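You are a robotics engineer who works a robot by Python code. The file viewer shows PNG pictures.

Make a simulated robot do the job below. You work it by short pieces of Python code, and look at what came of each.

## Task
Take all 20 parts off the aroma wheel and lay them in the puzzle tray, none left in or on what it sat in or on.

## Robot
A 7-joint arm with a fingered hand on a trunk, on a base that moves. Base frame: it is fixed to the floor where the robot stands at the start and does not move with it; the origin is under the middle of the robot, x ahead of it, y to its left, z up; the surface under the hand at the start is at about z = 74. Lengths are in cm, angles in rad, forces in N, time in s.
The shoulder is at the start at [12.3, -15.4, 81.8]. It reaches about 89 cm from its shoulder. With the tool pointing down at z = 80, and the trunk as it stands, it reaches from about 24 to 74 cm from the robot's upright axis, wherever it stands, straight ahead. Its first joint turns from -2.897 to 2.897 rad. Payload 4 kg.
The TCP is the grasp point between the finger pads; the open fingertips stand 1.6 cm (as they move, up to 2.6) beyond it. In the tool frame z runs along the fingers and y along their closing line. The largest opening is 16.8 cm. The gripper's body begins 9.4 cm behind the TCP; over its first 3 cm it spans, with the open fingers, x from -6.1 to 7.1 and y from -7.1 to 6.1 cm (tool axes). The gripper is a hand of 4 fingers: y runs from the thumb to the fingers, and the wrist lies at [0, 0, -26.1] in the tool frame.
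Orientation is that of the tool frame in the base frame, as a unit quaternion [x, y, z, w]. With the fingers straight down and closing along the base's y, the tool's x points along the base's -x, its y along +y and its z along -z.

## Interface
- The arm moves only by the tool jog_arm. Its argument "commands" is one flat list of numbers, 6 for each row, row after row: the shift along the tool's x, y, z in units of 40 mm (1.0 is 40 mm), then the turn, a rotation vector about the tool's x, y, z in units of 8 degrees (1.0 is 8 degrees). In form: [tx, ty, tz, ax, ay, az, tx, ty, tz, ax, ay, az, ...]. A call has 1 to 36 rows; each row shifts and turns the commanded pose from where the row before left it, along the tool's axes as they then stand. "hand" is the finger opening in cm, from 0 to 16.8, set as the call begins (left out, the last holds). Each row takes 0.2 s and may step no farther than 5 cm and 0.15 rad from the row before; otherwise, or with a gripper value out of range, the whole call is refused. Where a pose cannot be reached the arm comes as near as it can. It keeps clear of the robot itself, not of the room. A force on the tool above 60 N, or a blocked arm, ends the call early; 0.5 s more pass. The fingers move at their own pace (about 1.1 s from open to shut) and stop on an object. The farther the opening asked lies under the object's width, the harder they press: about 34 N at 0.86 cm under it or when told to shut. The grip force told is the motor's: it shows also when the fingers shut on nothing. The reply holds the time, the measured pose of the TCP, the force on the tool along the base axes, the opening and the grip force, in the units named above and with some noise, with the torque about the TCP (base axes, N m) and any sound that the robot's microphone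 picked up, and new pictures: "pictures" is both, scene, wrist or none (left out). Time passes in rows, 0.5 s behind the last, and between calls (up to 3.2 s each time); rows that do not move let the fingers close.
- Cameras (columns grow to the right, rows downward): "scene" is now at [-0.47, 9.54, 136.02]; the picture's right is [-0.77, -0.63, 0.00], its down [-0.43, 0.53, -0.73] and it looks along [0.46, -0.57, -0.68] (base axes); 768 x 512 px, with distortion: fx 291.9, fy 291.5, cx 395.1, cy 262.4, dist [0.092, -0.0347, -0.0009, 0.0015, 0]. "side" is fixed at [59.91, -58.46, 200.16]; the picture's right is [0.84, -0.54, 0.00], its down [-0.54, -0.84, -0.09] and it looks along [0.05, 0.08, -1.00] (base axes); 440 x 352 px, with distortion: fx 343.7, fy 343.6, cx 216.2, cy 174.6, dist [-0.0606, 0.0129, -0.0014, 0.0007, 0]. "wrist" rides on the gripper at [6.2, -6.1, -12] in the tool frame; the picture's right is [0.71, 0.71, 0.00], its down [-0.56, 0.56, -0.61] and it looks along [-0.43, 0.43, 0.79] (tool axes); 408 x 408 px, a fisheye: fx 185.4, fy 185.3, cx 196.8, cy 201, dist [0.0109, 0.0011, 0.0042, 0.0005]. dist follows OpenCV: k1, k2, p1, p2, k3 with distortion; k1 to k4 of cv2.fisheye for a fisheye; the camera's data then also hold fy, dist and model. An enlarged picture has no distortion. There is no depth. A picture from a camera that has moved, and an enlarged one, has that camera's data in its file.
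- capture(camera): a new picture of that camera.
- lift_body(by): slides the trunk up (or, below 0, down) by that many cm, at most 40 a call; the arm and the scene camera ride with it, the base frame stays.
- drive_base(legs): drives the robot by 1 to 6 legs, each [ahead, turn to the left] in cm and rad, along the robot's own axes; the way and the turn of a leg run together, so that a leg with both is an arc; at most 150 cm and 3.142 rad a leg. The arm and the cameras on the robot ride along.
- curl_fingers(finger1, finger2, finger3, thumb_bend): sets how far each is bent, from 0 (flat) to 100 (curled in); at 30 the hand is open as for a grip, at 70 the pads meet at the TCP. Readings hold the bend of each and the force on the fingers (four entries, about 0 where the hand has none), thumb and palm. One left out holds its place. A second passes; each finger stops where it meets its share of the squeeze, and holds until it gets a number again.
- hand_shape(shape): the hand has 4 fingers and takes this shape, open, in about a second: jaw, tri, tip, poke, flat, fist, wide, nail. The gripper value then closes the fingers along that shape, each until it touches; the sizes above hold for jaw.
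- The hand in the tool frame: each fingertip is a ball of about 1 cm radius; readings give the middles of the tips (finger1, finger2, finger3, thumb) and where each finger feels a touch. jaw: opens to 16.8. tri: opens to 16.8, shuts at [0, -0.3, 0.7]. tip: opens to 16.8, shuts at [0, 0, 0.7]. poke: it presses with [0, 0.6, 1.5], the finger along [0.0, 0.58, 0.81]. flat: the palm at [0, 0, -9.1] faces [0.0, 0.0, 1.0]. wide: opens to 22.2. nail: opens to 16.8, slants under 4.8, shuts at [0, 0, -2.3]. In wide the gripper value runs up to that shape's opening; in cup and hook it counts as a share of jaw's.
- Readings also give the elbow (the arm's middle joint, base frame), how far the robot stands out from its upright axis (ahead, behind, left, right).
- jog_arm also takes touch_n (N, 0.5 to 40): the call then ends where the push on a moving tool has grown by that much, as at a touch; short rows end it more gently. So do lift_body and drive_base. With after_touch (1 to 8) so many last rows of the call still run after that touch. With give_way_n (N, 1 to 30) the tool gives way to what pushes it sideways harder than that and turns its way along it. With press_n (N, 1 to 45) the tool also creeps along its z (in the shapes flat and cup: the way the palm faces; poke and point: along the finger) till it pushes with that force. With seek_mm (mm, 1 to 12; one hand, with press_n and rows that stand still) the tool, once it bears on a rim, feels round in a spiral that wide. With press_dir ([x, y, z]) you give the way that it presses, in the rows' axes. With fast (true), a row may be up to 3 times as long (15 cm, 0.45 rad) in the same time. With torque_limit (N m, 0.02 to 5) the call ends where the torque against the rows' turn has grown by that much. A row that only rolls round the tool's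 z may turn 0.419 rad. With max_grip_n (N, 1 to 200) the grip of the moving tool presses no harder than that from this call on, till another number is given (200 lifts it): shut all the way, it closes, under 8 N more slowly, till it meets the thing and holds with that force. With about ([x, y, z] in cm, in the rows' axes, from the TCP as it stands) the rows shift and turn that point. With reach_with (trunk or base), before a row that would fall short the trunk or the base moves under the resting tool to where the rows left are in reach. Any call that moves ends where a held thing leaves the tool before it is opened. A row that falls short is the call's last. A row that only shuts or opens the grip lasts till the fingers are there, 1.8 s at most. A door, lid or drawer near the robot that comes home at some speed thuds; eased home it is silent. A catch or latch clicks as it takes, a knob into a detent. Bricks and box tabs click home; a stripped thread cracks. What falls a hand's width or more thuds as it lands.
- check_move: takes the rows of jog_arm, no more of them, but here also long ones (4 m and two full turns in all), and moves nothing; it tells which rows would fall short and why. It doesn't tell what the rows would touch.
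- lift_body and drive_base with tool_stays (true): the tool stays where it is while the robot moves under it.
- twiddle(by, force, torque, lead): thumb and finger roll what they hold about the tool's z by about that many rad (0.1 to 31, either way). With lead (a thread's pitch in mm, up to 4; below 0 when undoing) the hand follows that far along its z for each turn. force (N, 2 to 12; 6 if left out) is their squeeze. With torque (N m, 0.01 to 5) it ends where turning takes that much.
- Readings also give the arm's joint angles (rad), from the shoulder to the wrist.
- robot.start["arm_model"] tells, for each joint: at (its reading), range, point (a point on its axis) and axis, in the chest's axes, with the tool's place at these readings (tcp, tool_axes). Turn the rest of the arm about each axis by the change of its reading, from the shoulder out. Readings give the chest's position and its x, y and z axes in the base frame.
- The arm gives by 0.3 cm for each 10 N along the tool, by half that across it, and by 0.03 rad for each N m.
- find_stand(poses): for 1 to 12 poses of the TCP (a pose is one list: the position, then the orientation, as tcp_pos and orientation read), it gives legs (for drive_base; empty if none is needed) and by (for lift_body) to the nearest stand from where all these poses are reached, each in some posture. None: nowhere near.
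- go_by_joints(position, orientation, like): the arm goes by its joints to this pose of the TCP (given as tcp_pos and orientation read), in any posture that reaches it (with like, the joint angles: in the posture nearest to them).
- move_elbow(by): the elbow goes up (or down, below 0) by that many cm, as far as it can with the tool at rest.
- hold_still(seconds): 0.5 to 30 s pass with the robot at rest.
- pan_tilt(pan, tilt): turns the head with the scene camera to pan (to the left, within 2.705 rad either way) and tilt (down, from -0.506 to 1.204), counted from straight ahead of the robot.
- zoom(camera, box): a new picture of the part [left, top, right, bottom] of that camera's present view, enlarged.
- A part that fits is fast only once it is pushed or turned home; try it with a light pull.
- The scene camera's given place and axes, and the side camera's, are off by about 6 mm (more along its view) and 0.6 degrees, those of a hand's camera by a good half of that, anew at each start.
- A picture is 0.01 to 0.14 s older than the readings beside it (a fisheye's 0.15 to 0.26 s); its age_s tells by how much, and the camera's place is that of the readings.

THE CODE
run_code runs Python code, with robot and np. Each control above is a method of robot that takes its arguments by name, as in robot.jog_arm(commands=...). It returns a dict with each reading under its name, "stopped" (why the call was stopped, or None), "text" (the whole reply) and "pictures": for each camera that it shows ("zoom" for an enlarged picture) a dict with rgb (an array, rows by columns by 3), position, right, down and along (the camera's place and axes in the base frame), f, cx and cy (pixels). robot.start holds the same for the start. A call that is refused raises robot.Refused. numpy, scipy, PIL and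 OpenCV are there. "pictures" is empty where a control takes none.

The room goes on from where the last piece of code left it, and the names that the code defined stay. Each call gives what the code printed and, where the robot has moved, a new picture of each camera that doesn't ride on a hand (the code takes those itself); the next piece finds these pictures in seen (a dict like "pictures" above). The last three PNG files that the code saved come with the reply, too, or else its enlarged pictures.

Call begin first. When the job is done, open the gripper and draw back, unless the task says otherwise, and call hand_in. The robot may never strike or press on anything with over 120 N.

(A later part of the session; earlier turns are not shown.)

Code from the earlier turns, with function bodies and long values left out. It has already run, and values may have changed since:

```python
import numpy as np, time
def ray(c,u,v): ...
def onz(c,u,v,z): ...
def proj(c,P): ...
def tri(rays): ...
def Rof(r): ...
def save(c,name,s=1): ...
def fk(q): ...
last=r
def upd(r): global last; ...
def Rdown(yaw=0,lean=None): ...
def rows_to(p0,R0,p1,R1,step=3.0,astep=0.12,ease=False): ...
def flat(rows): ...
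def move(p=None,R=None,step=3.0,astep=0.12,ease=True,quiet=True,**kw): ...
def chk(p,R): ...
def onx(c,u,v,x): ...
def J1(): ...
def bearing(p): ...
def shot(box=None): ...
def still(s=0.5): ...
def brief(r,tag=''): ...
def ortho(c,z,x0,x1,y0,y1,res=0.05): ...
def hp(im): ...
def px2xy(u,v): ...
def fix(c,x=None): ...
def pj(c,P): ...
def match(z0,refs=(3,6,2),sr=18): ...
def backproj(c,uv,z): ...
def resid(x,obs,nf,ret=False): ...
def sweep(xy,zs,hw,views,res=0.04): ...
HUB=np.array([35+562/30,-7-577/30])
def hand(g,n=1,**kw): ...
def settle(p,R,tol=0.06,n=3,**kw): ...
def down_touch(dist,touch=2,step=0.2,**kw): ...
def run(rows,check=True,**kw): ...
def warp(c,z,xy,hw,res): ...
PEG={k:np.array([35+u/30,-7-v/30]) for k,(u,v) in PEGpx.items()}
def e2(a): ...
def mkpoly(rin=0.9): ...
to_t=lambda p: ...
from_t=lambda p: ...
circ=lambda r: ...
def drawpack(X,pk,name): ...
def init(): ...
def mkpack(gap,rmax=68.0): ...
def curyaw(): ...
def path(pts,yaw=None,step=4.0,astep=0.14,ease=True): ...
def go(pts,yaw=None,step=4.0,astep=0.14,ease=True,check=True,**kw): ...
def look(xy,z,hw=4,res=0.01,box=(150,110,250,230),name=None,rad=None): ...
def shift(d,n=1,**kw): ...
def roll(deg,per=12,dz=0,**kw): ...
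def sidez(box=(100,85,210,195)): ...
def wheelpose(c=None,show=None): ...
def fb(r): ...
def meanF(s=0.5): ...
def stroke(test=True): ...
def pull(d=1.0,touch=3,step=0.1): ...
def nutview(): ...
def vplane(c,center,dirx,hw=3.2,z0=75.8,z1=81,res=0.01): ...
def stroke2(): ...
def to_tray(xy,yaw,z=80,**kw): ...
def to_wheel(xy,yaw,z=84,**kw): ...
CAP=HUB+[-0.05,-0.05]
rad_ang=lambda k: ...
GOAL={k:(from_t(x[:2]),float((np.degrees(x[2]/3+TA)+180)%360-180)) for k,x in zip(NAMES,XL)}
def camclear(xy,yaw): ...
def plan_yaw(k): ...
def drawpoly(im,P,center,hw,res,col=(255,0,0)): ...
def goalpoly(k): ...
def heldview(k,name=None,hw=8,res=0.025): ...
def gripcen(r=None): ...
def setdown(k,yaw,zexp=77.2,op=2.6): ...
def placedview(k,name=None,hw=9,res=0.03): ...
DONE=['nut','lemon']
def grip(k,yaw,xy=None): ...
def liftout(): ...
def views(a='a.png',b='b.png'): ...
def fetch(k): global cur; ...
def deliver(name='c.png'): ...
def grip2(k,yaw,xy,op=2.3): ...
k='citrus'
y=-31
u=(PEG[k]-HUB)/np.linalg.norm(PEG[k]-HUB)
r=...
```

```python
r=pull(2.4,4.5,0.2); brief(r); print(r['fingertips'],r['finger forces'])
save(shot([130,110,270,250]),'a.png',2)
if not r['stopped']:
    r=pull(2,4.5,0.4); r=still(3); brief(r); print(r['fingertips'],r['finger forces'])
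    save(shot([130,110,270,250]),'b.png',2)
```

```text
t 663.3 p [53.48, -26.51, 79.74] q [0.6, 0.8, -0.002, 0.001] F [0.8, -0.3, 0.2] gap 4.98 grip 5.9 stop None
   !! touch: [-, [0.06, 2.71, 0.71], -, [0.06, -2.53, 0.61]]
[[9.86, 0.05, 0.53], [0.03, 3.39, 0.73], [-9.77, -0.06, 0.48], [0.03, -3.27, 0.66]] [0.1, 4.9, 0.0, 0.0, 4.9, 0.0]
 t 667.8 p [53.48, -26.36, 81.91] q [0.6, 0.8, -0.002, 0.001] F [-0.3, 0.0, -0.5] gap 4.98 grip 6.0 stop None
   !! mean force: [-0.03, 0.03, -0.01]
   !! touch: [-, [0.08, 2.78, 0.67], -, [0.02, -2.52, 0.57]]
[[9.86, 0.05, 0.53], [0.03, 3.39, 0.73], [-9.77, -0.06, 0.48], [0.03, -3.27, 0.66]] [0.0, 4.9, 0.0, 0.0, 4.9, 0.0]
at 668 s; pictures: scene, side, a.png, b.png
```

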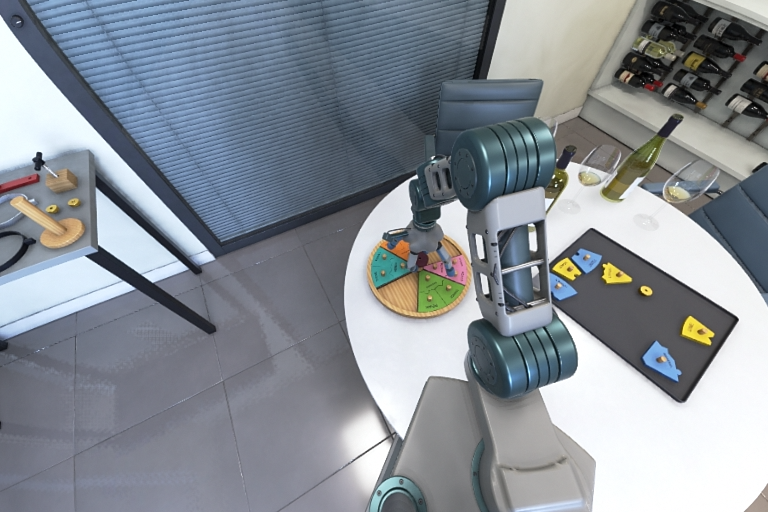

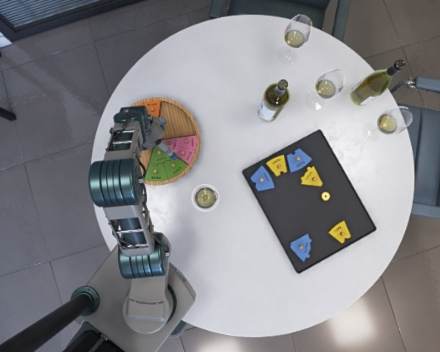

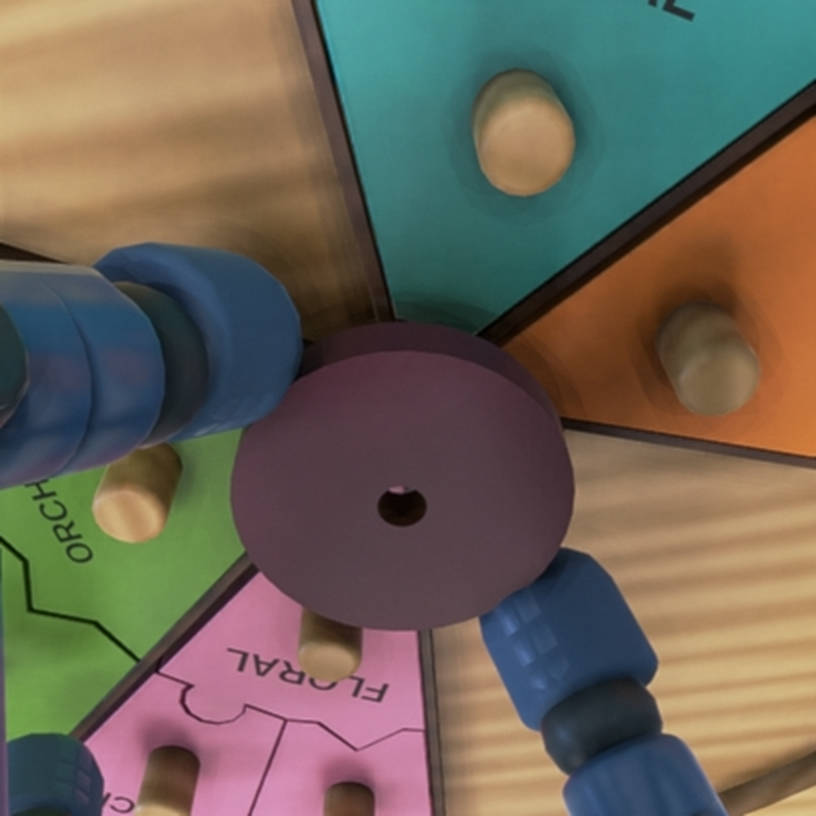

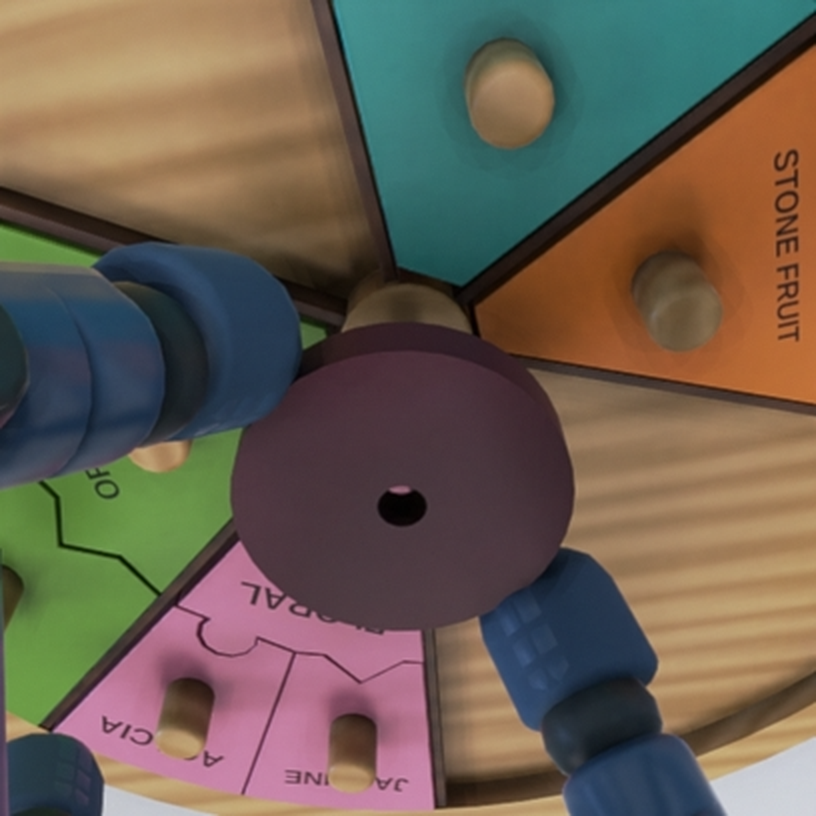

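```python
k='cap'; print(GOAL[k])
r=to_tray(GOAL[k][0],-4,80); brief(r)
assert 4.6<r['finger_gap']<5.3
off=Rdown(-4).apply(gripcen())[:2]
go([*(GOAL[k][0]-off),77.6],-4,ease=False)
r=down_touch(1.8,2,0.12); brief(r)
save(shot([130,110,270,250]),'a.png',2)
if r['stopped'] and r['tcp_pos'][2]<76.7:
    r=hand(5.4,3); brief(r); r=hand(6.2,3); brief(r); r=shift([0,0,5],4); shift([0,0,3],2); DONE.append('cap'); placedview('cap','b.png')
```

```text
(array([ 79.15, -73.62]), -150.91218275677727)
 t 676.6 p [79.25, -73.45, 80.07] q [0.033, 0.999, 0.0, 0.002] F [0.1, -0.3, -0.6] gap 4.94 grip 5.8 stop None
   !! touch: [-, [0.17, 2.72, 0.71], -, [0.0, -2.53, 0.59]]
 t 680.7 p [79.06, -73.66, 76.21] q [0.035, 0.999, 0.004, -0.001] F [-0.2, 0.9, 0.0] gap 4.96 grip 5.8 stop stopped in row 15: the force on the tool changed by as much as was asked; the commanded pose now lies on the row's line, as far along as the tool got
   !! touch: [-, [0.08, 2.74, 0.74], -, [-0.03, -2.49, 0.62]]
   !! stopped in row 15: the force on the tool changed by as much as was asked; the commanded pose now lies on the row's line, as far along as the tool got
 t 682.1 p [79.06, -73.66, 76.22] q [0.035, 0.999, 0.004, -0.001] F [0.3, 0.3, 0.6] gap 5.27 grip 0.1 stop None
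   !! mean force: [0.18, -0.23, 0.73]
   !! touch: [-, [-0.24, 3.86, 1.76], -, -]
 t 683.3 p [79.05, -73.64, 76.23] q [0.034, 0.999, 0.003, -0.001] F [0.1, 0.3, 1.1] gap 6.35 grip 0.1 stop None
   !! mean force: [0.06, 0.12, 0.94]
   !! touch: [-, -, -, [-0.16, -4.31, 1.72]]
at 686 s; pictures: scene, side, a.png, b.png
```

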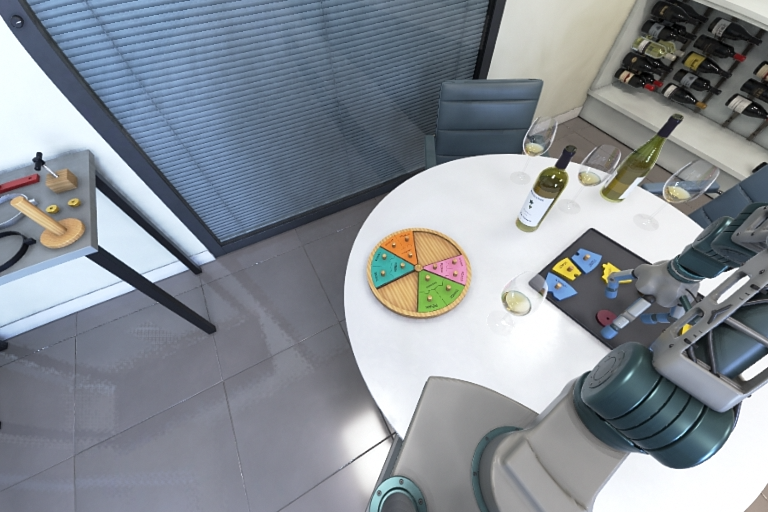

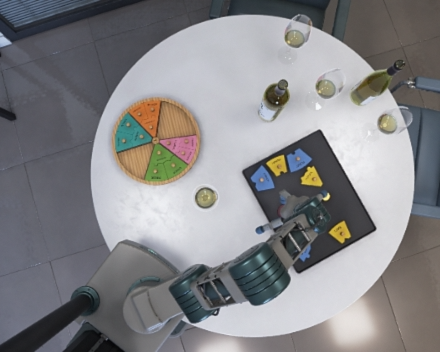

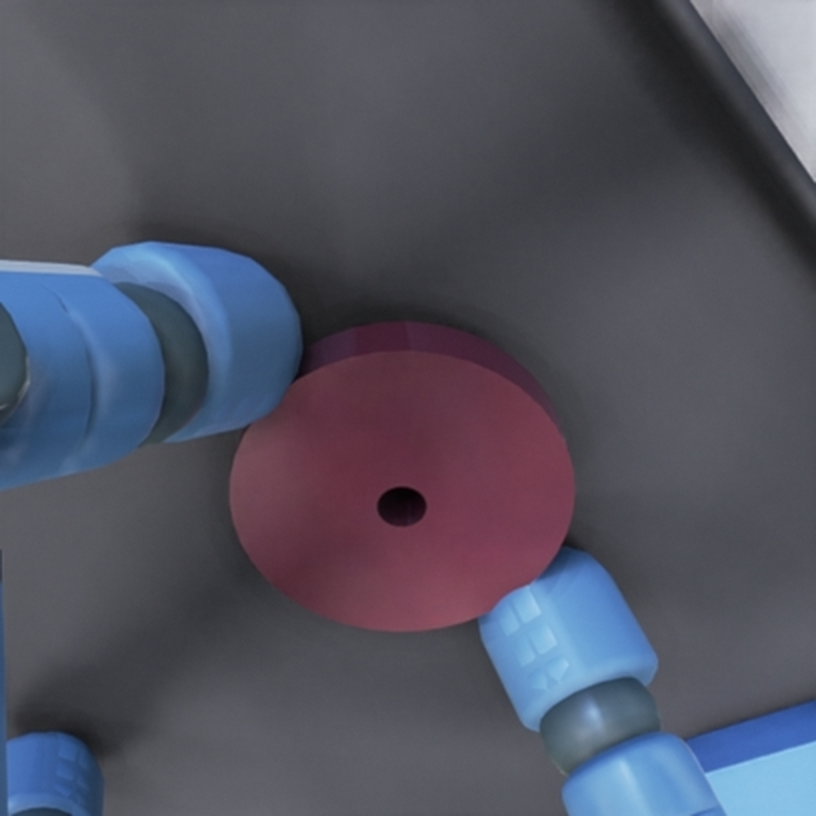

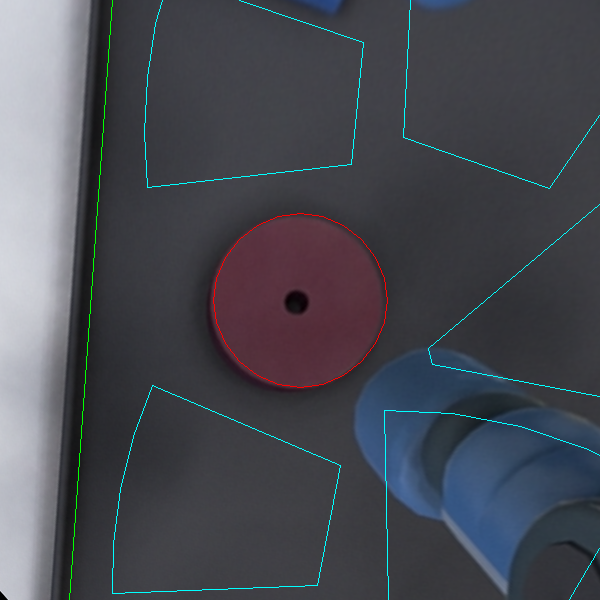

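```python
upd(robot.hand_shape(shape='jaw')); hand(2.7,4)
fetch('herbal'); views()
```

```text
('herbal', 55, -166.907927030074)
 touch [50.21, -22.49, 78.13] True
 grip 0.68 [4.5, 4.5, 4.3, 0.0, 5.0, 0.0] [-0.06  0.18  0.  ] [-0.04, -0.13, 0.07]
 lift [50.28, -22.51, 79.8] [-0.2, -0.5, 0.4] None
 lift [50.33, -22.49, 83.18] 0.69 None [ 0.2   0.1  -0.75]
at 710 s; pictures: scene, side, a.png, b.png
```

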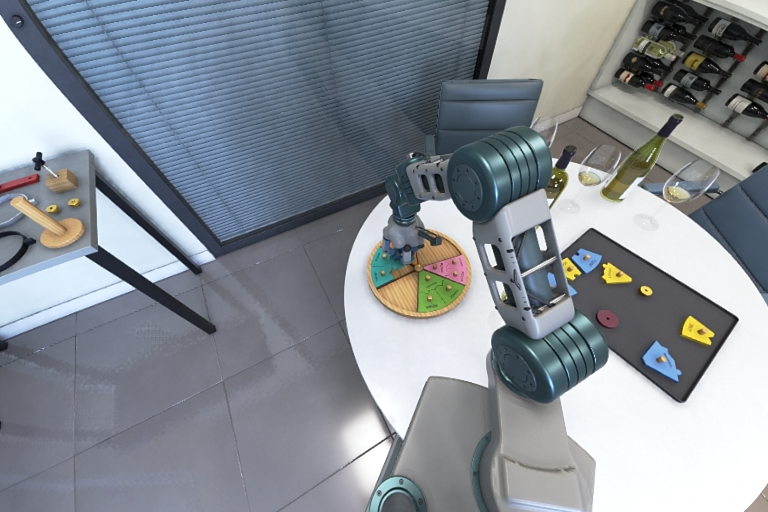

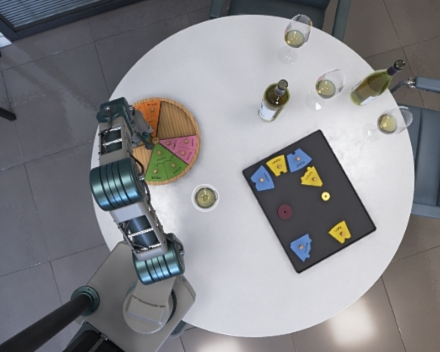

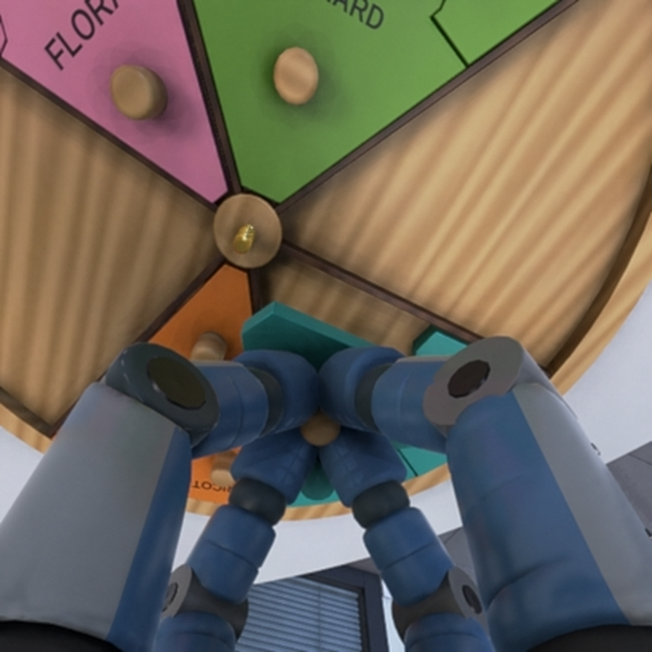

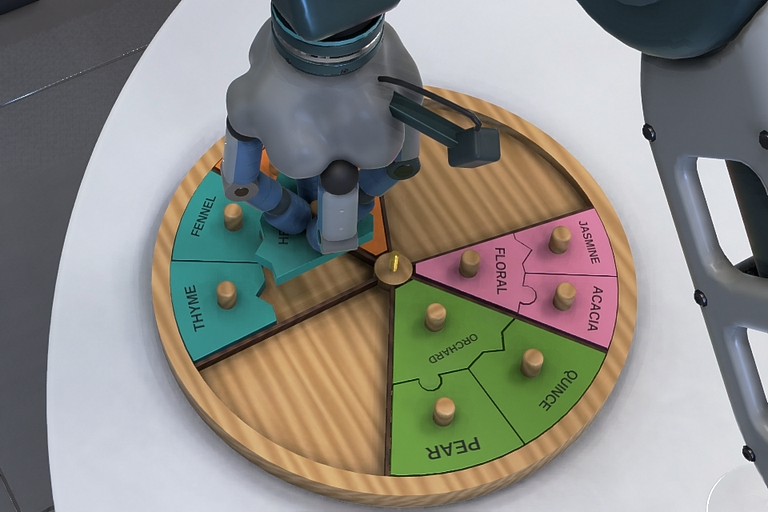

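```python
deliver(); fetch('stone'); views()
```

```text
over [91.78, -82.51, 80.08] 0.67 [0.276, 0.298, 1.051, 1.14, 0.0, 0.949, 1.114]
 down [91.64, -82.23, 77.23] [-0.1, 1.1, 1.0] True
('stone', -25, -87.22804136819792)
 touch [54.86, -21.31, 78.1] True
 grip 0.72 [5.2, 5.4, 2.8, 0.1, 6.1, 0.1] [0.   0.03 0.  ] [-0.15, -0.16, 0.49]
 lift [54.87, -21.38, 79.77] [-0.7, 0.5, 0.2] None
 lift [54.91, -21.36, 83.17] 0.73 None [0.46 0.08 0.14]
at 752 s; pictures: scene, side, c.png, a.png, b.png
```

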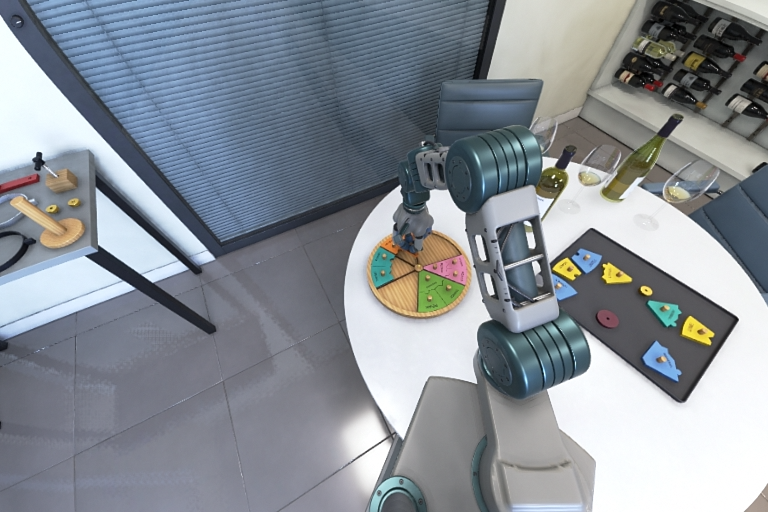

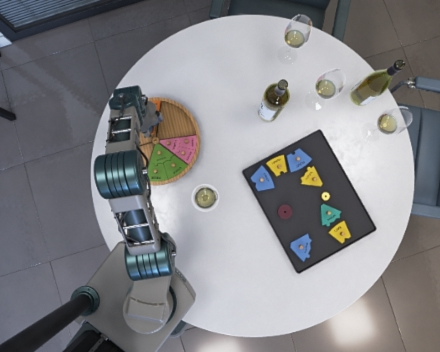

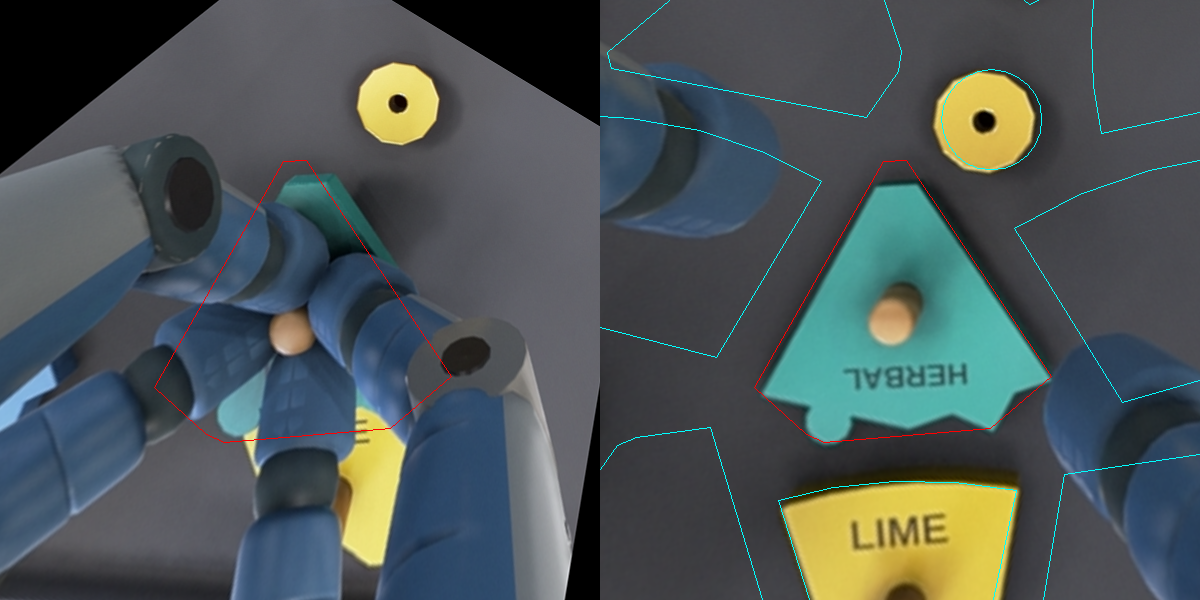

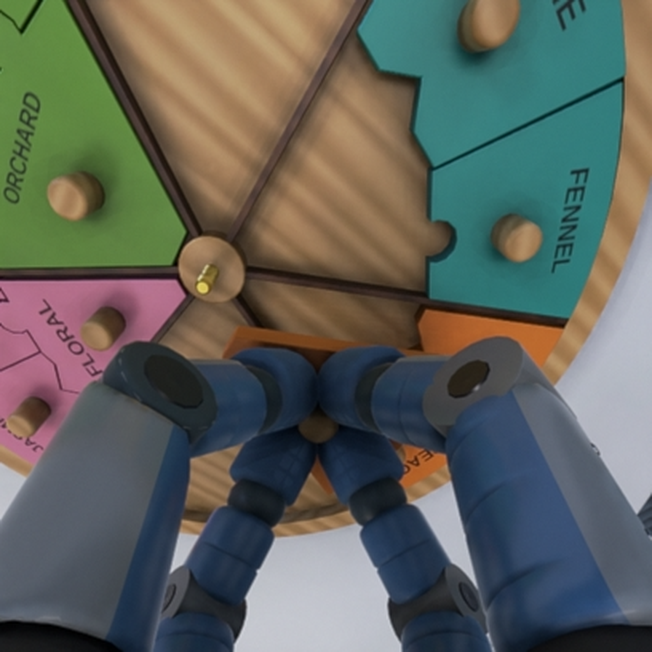

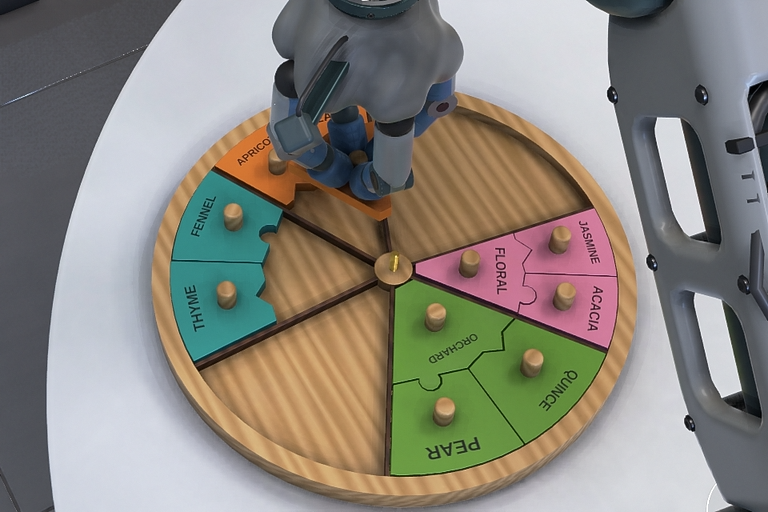

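```python
shift([0,0,7],5); views()
```

```text
at 753 s; pictures: scene, side, a.png, b.png
```

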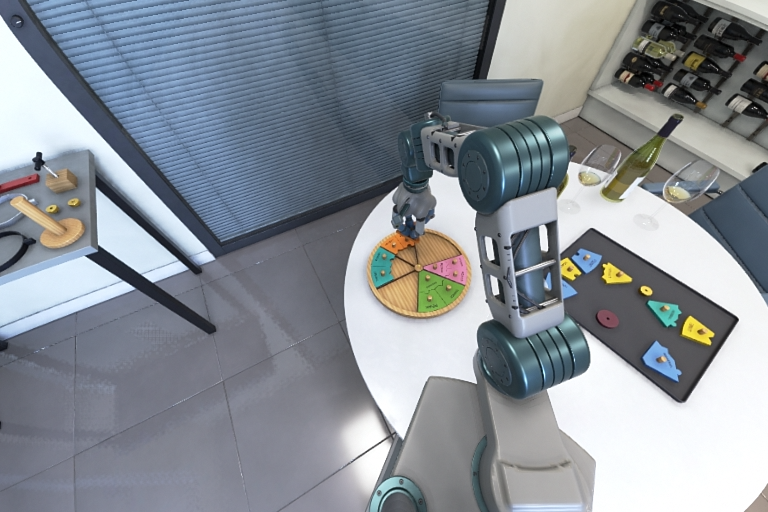

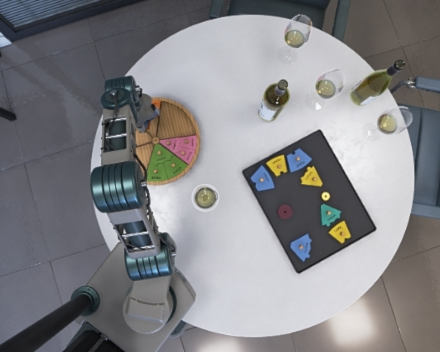

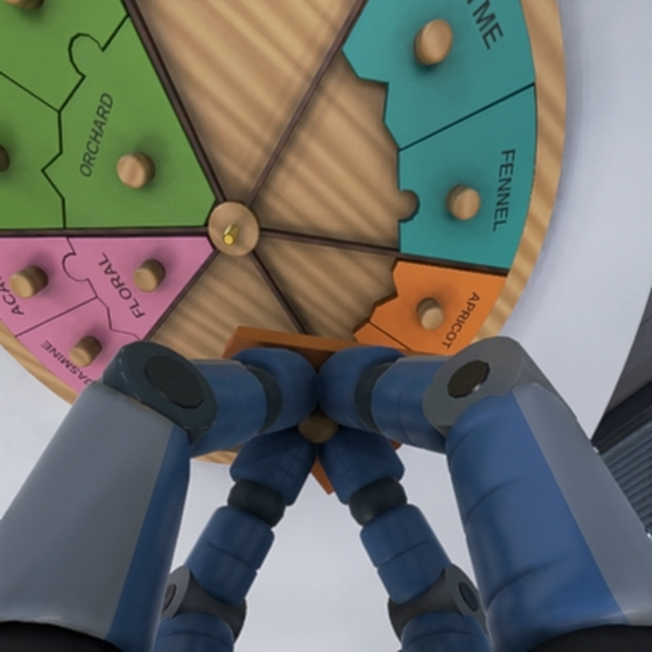

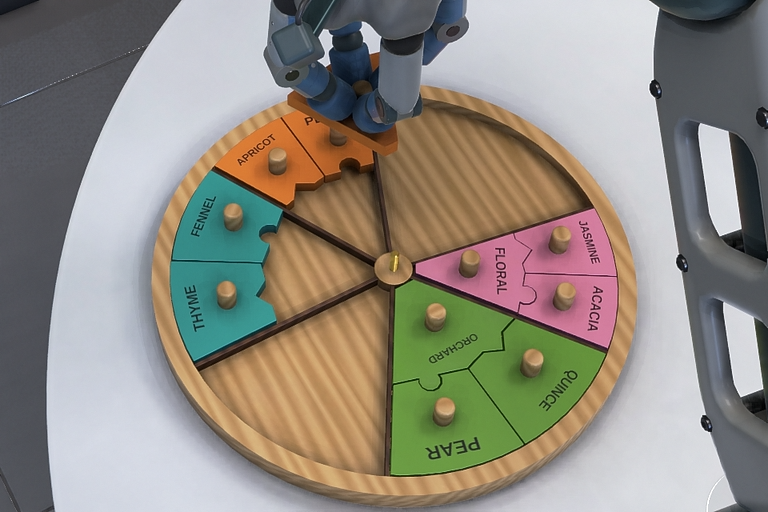

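```python
deliver(); fetch('orchard'); views()
```

```text
over [86.79, -74.28, 80.07] 0.73 [0.286, 0.126, 0.838, 1.562, 0.002, 0.744, -0.112]
 down [87.13, -74.21, 77.2] [-0.9, -0.4, 0.5] True
('orchard', -5, -120.7204066592825)
 touch [52.57, -30.99, 78.19] True
 grip 0.86 [5.1, 3.6, 3.5, 0.0, 5.1, 0.0] [ 0.11 -0.04  0.  ] [-0.41, -0.45, 0.16]
 lift [52.65, -30.88, 79.78] [0.0, -0.2, 0.3] None
 lift [52.54, -30.9, 83.19] 0.76 None [ 0.   -0.16 -0.5 ]
at 790 s; pictures: scene, side, c.png, a.png, b.png
```

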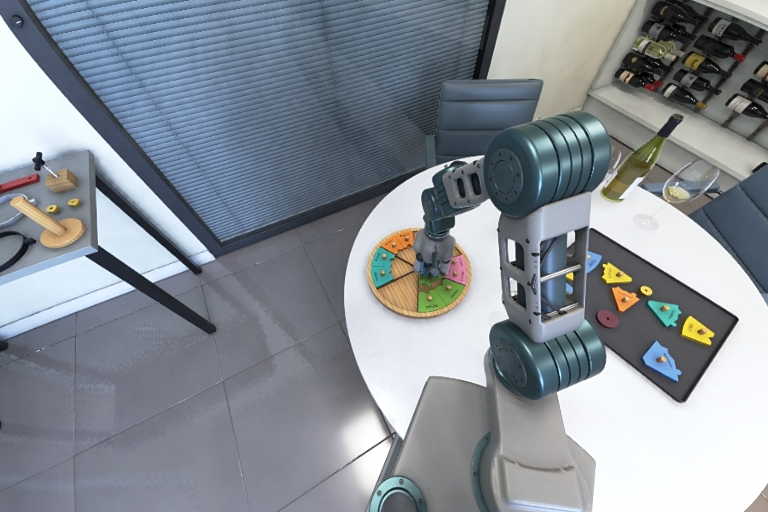

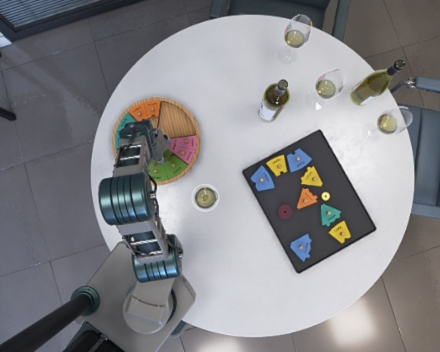

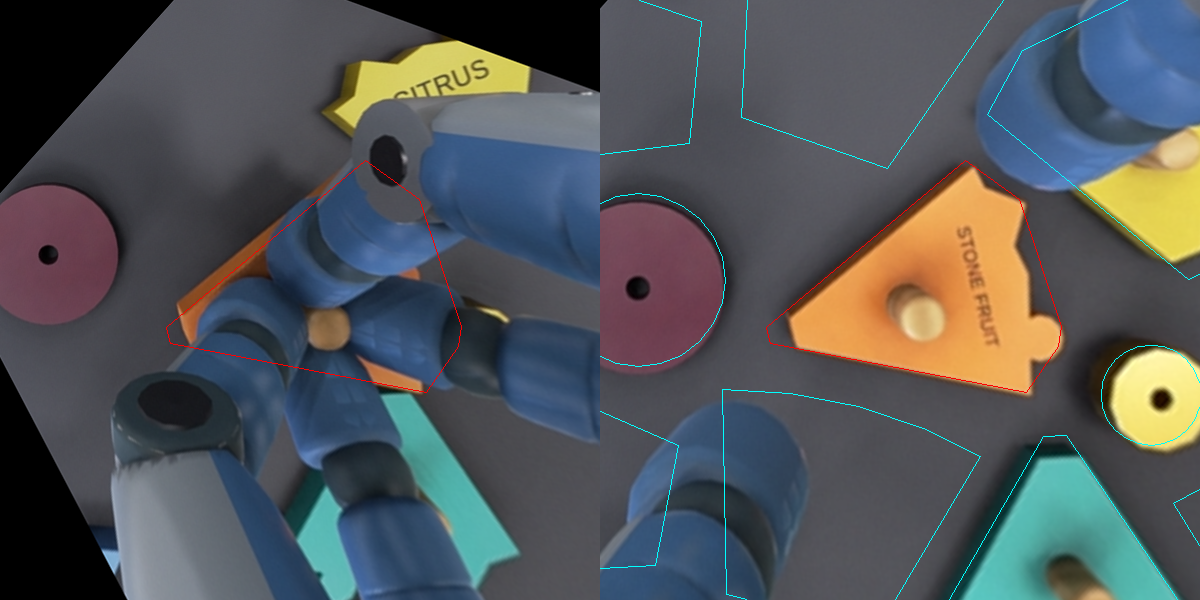

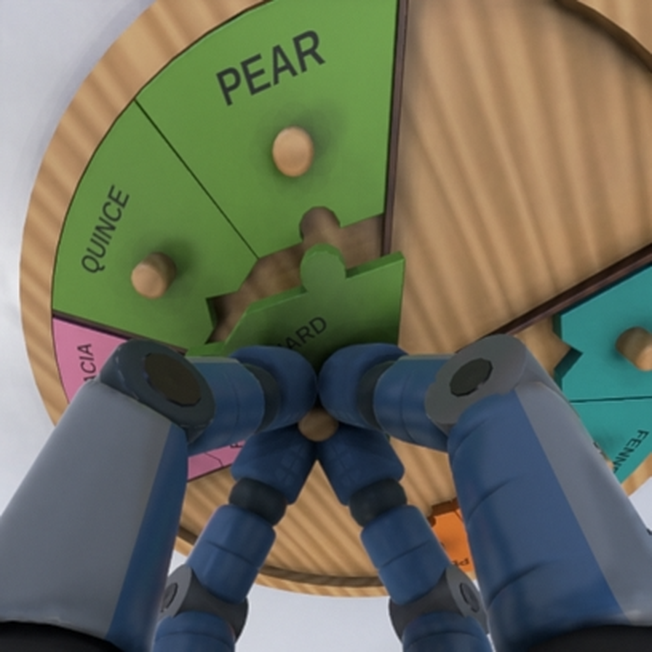

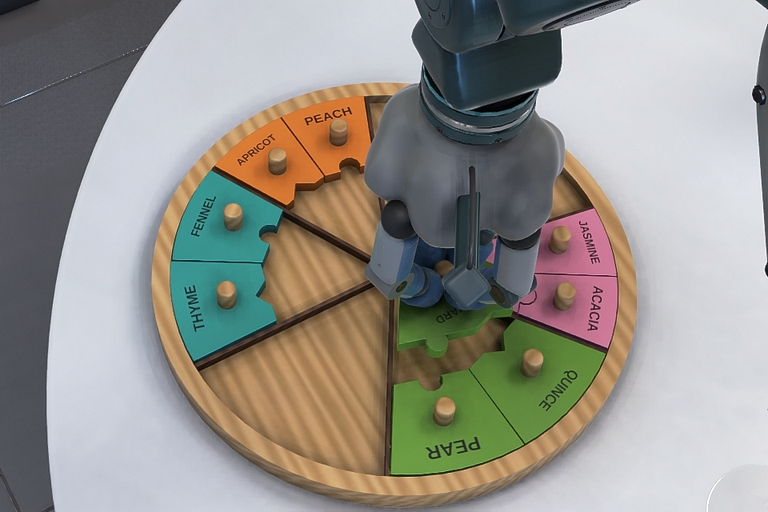

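```python
deliver(); fetch('thyme'); views()
```

```text
over [84.77, -91.54, 79.85] 0.69 [0.461, 0.278, 0.88, 1.482, 0.002, 0.782, 0.14]
 down [84.69, -91.45, 77.24] [0.9, -0.1, 0.2] True
('thyme', -5, -83.51285822923342)
 touch [43.81, -20.36, 78.04] True
 grip 0.99 [3.3, 6.1, 4.7, 0.1, 3.3, 0.0] [0.01 0.04 0.  ] [0.06, 0.22, 0.56]
 lift [43.76, -20.43, 79.58] [0.3, -0.7, -0.2] None
 lift [43.68, -20.44, 83.03] 0.92 None [-0.09 -0.11 -0.24]
at 829 s; pictures: scene, side, c.png, a.png, b.png
```

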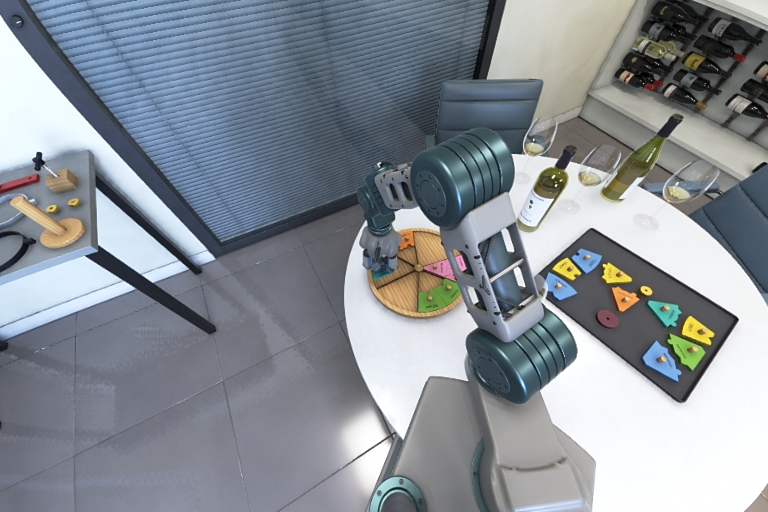

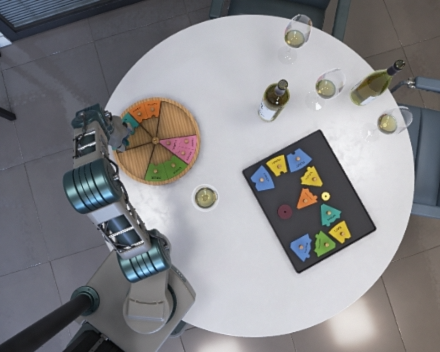

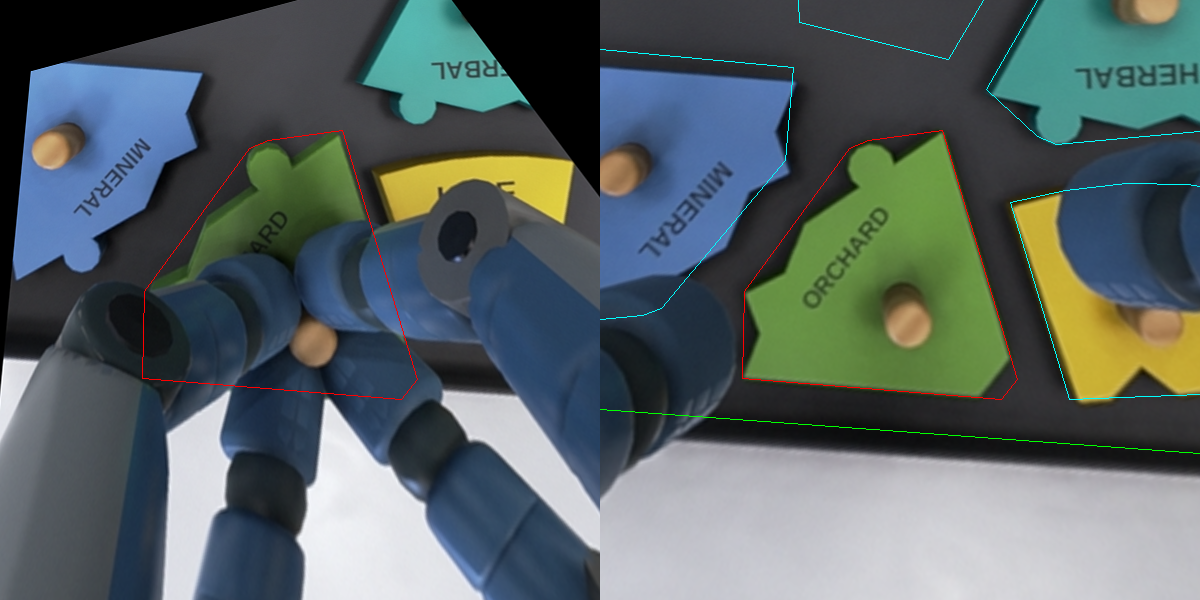

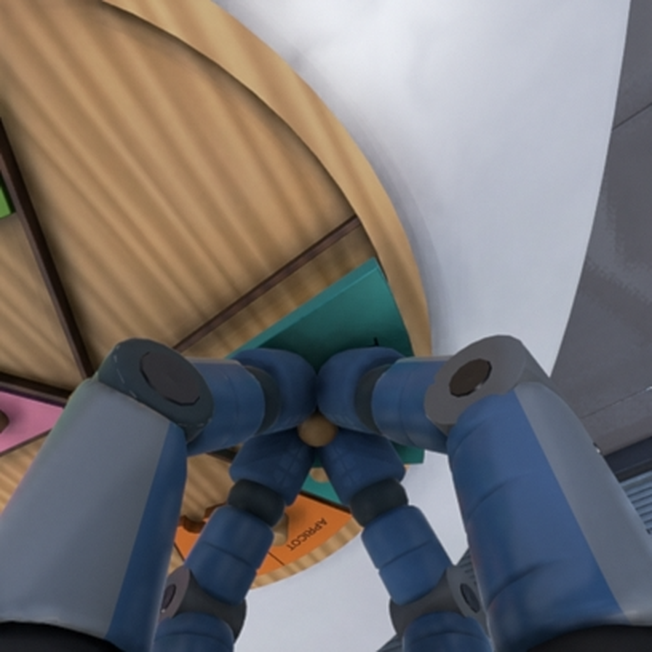

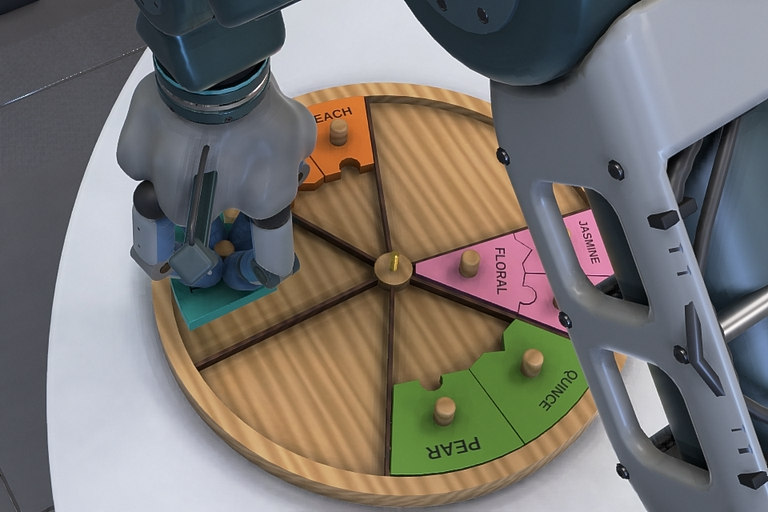

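```python
deliver(); fetch('fennel'); views()
```

```text
over [85.17, -66.59, 80.01] 0.97 [0.187, 0.086, 0.798, 1.642, 0.002, 0.703, -0.044]
 down [85.25, -66.6, 77.22] [0.0, 0.1, 0.8] True
('fennel', -35, -77.80267615558745)
 touch [48.25, -16.17, 78.03] True
 grip 0.83 [6.3, 5.0, 8.9, 0.0, 2.8, 0.0] [-0.02  0.2   0.  ] [0.0, -0.31, 1.83]
 lift [48.32, -15.99, 79.52] [0.0, 0.5, -1.1] None
 lift [48.28, -16.21, 83.15] 0.86 None [ 0.09  0.14 -0.5 ]
at 868 s; pictures: scene, side, c.png, a.png, b.png
```

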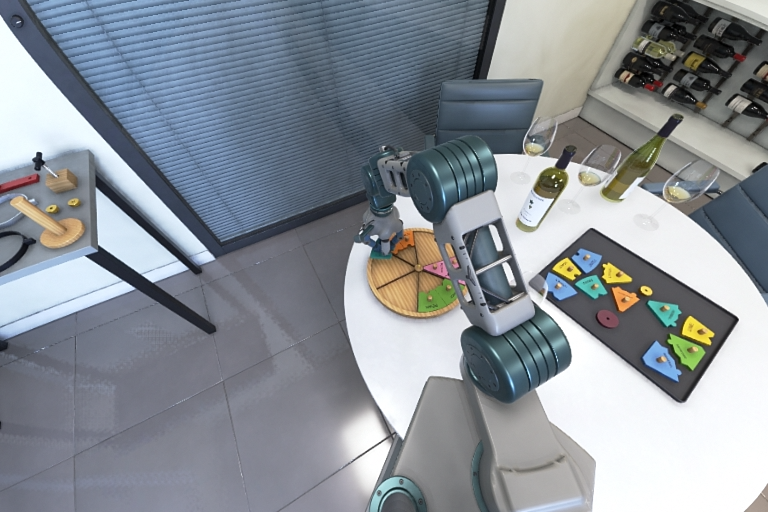

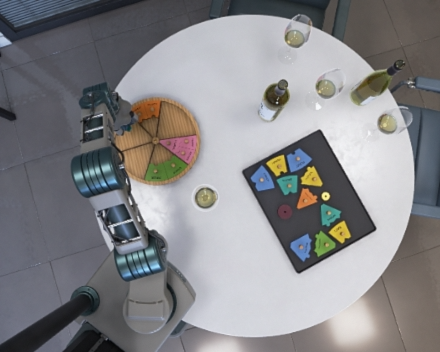

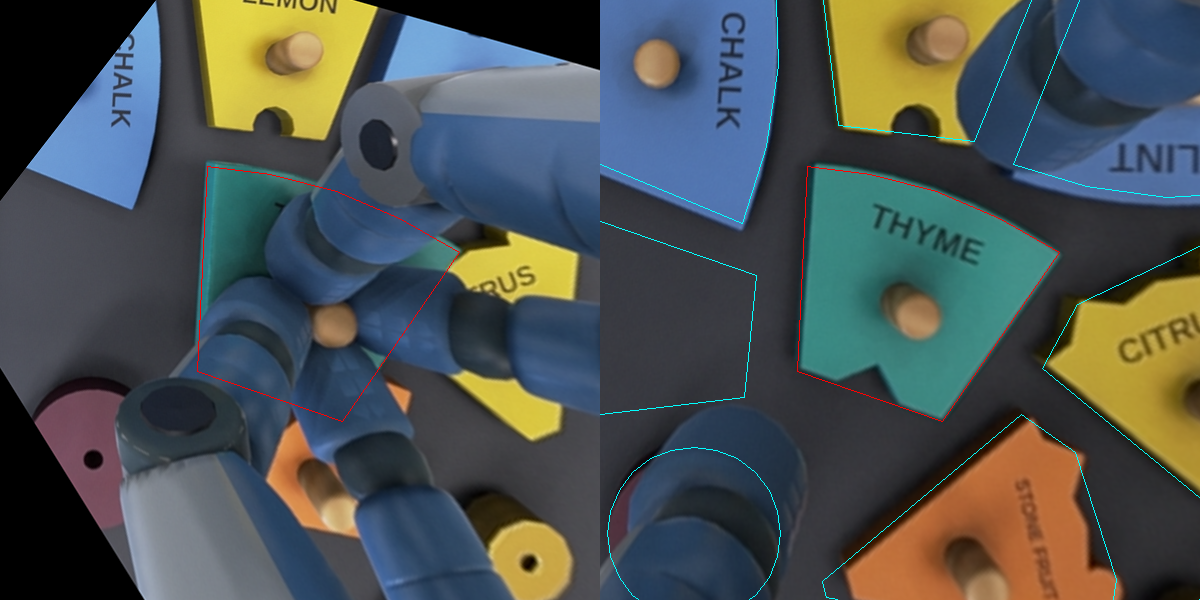

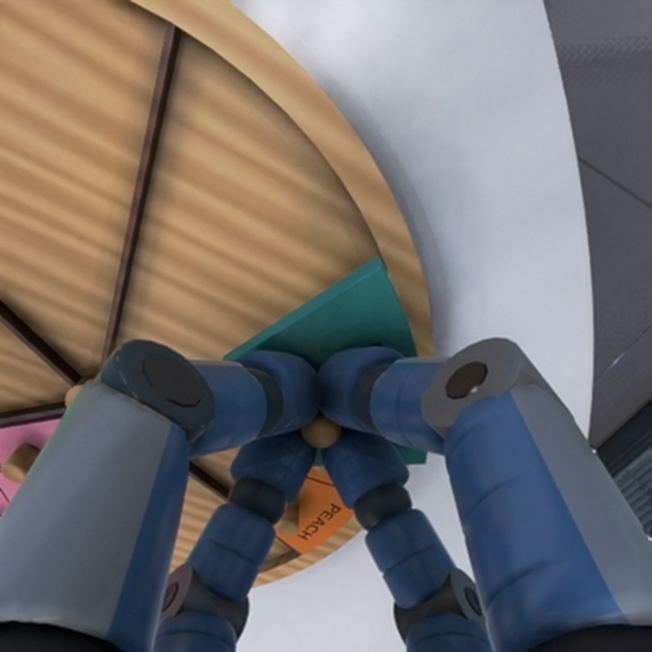

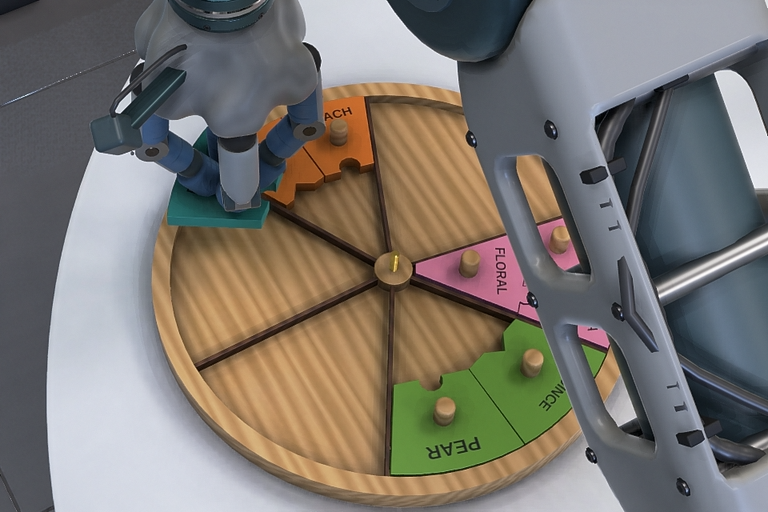

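```python
deliver(); fetch('apricot'); views()
```

```text
over [84.89, -80.7, 80.1] 0.85 [0.394, 0.136, 0.792, 1.648, -0.002, 0.702, -0.394]
 down [84.63, -80.8, 77.15] [0.2, -0.1, 0.9] True
('apricot', -95, -15.01697817233952)
 touch [53.63, -14.83, 78.15] True
 grip 0.78 [6.8, 6.3, 7.0, 0.0, 4.6, 0.0] [0.07 0.02 0.  ] [0.05, -0.26, 0.09]
 lift [53.76, -14.84, 79.79] [0.1, 0.1, 0.2] None
 lift [53.76, -14.91, 83.28] 0.77 None [ 0.1  -0.02 -0.43]
at 907 s; pictures: scene, side, c.png, a.png, b.png
```

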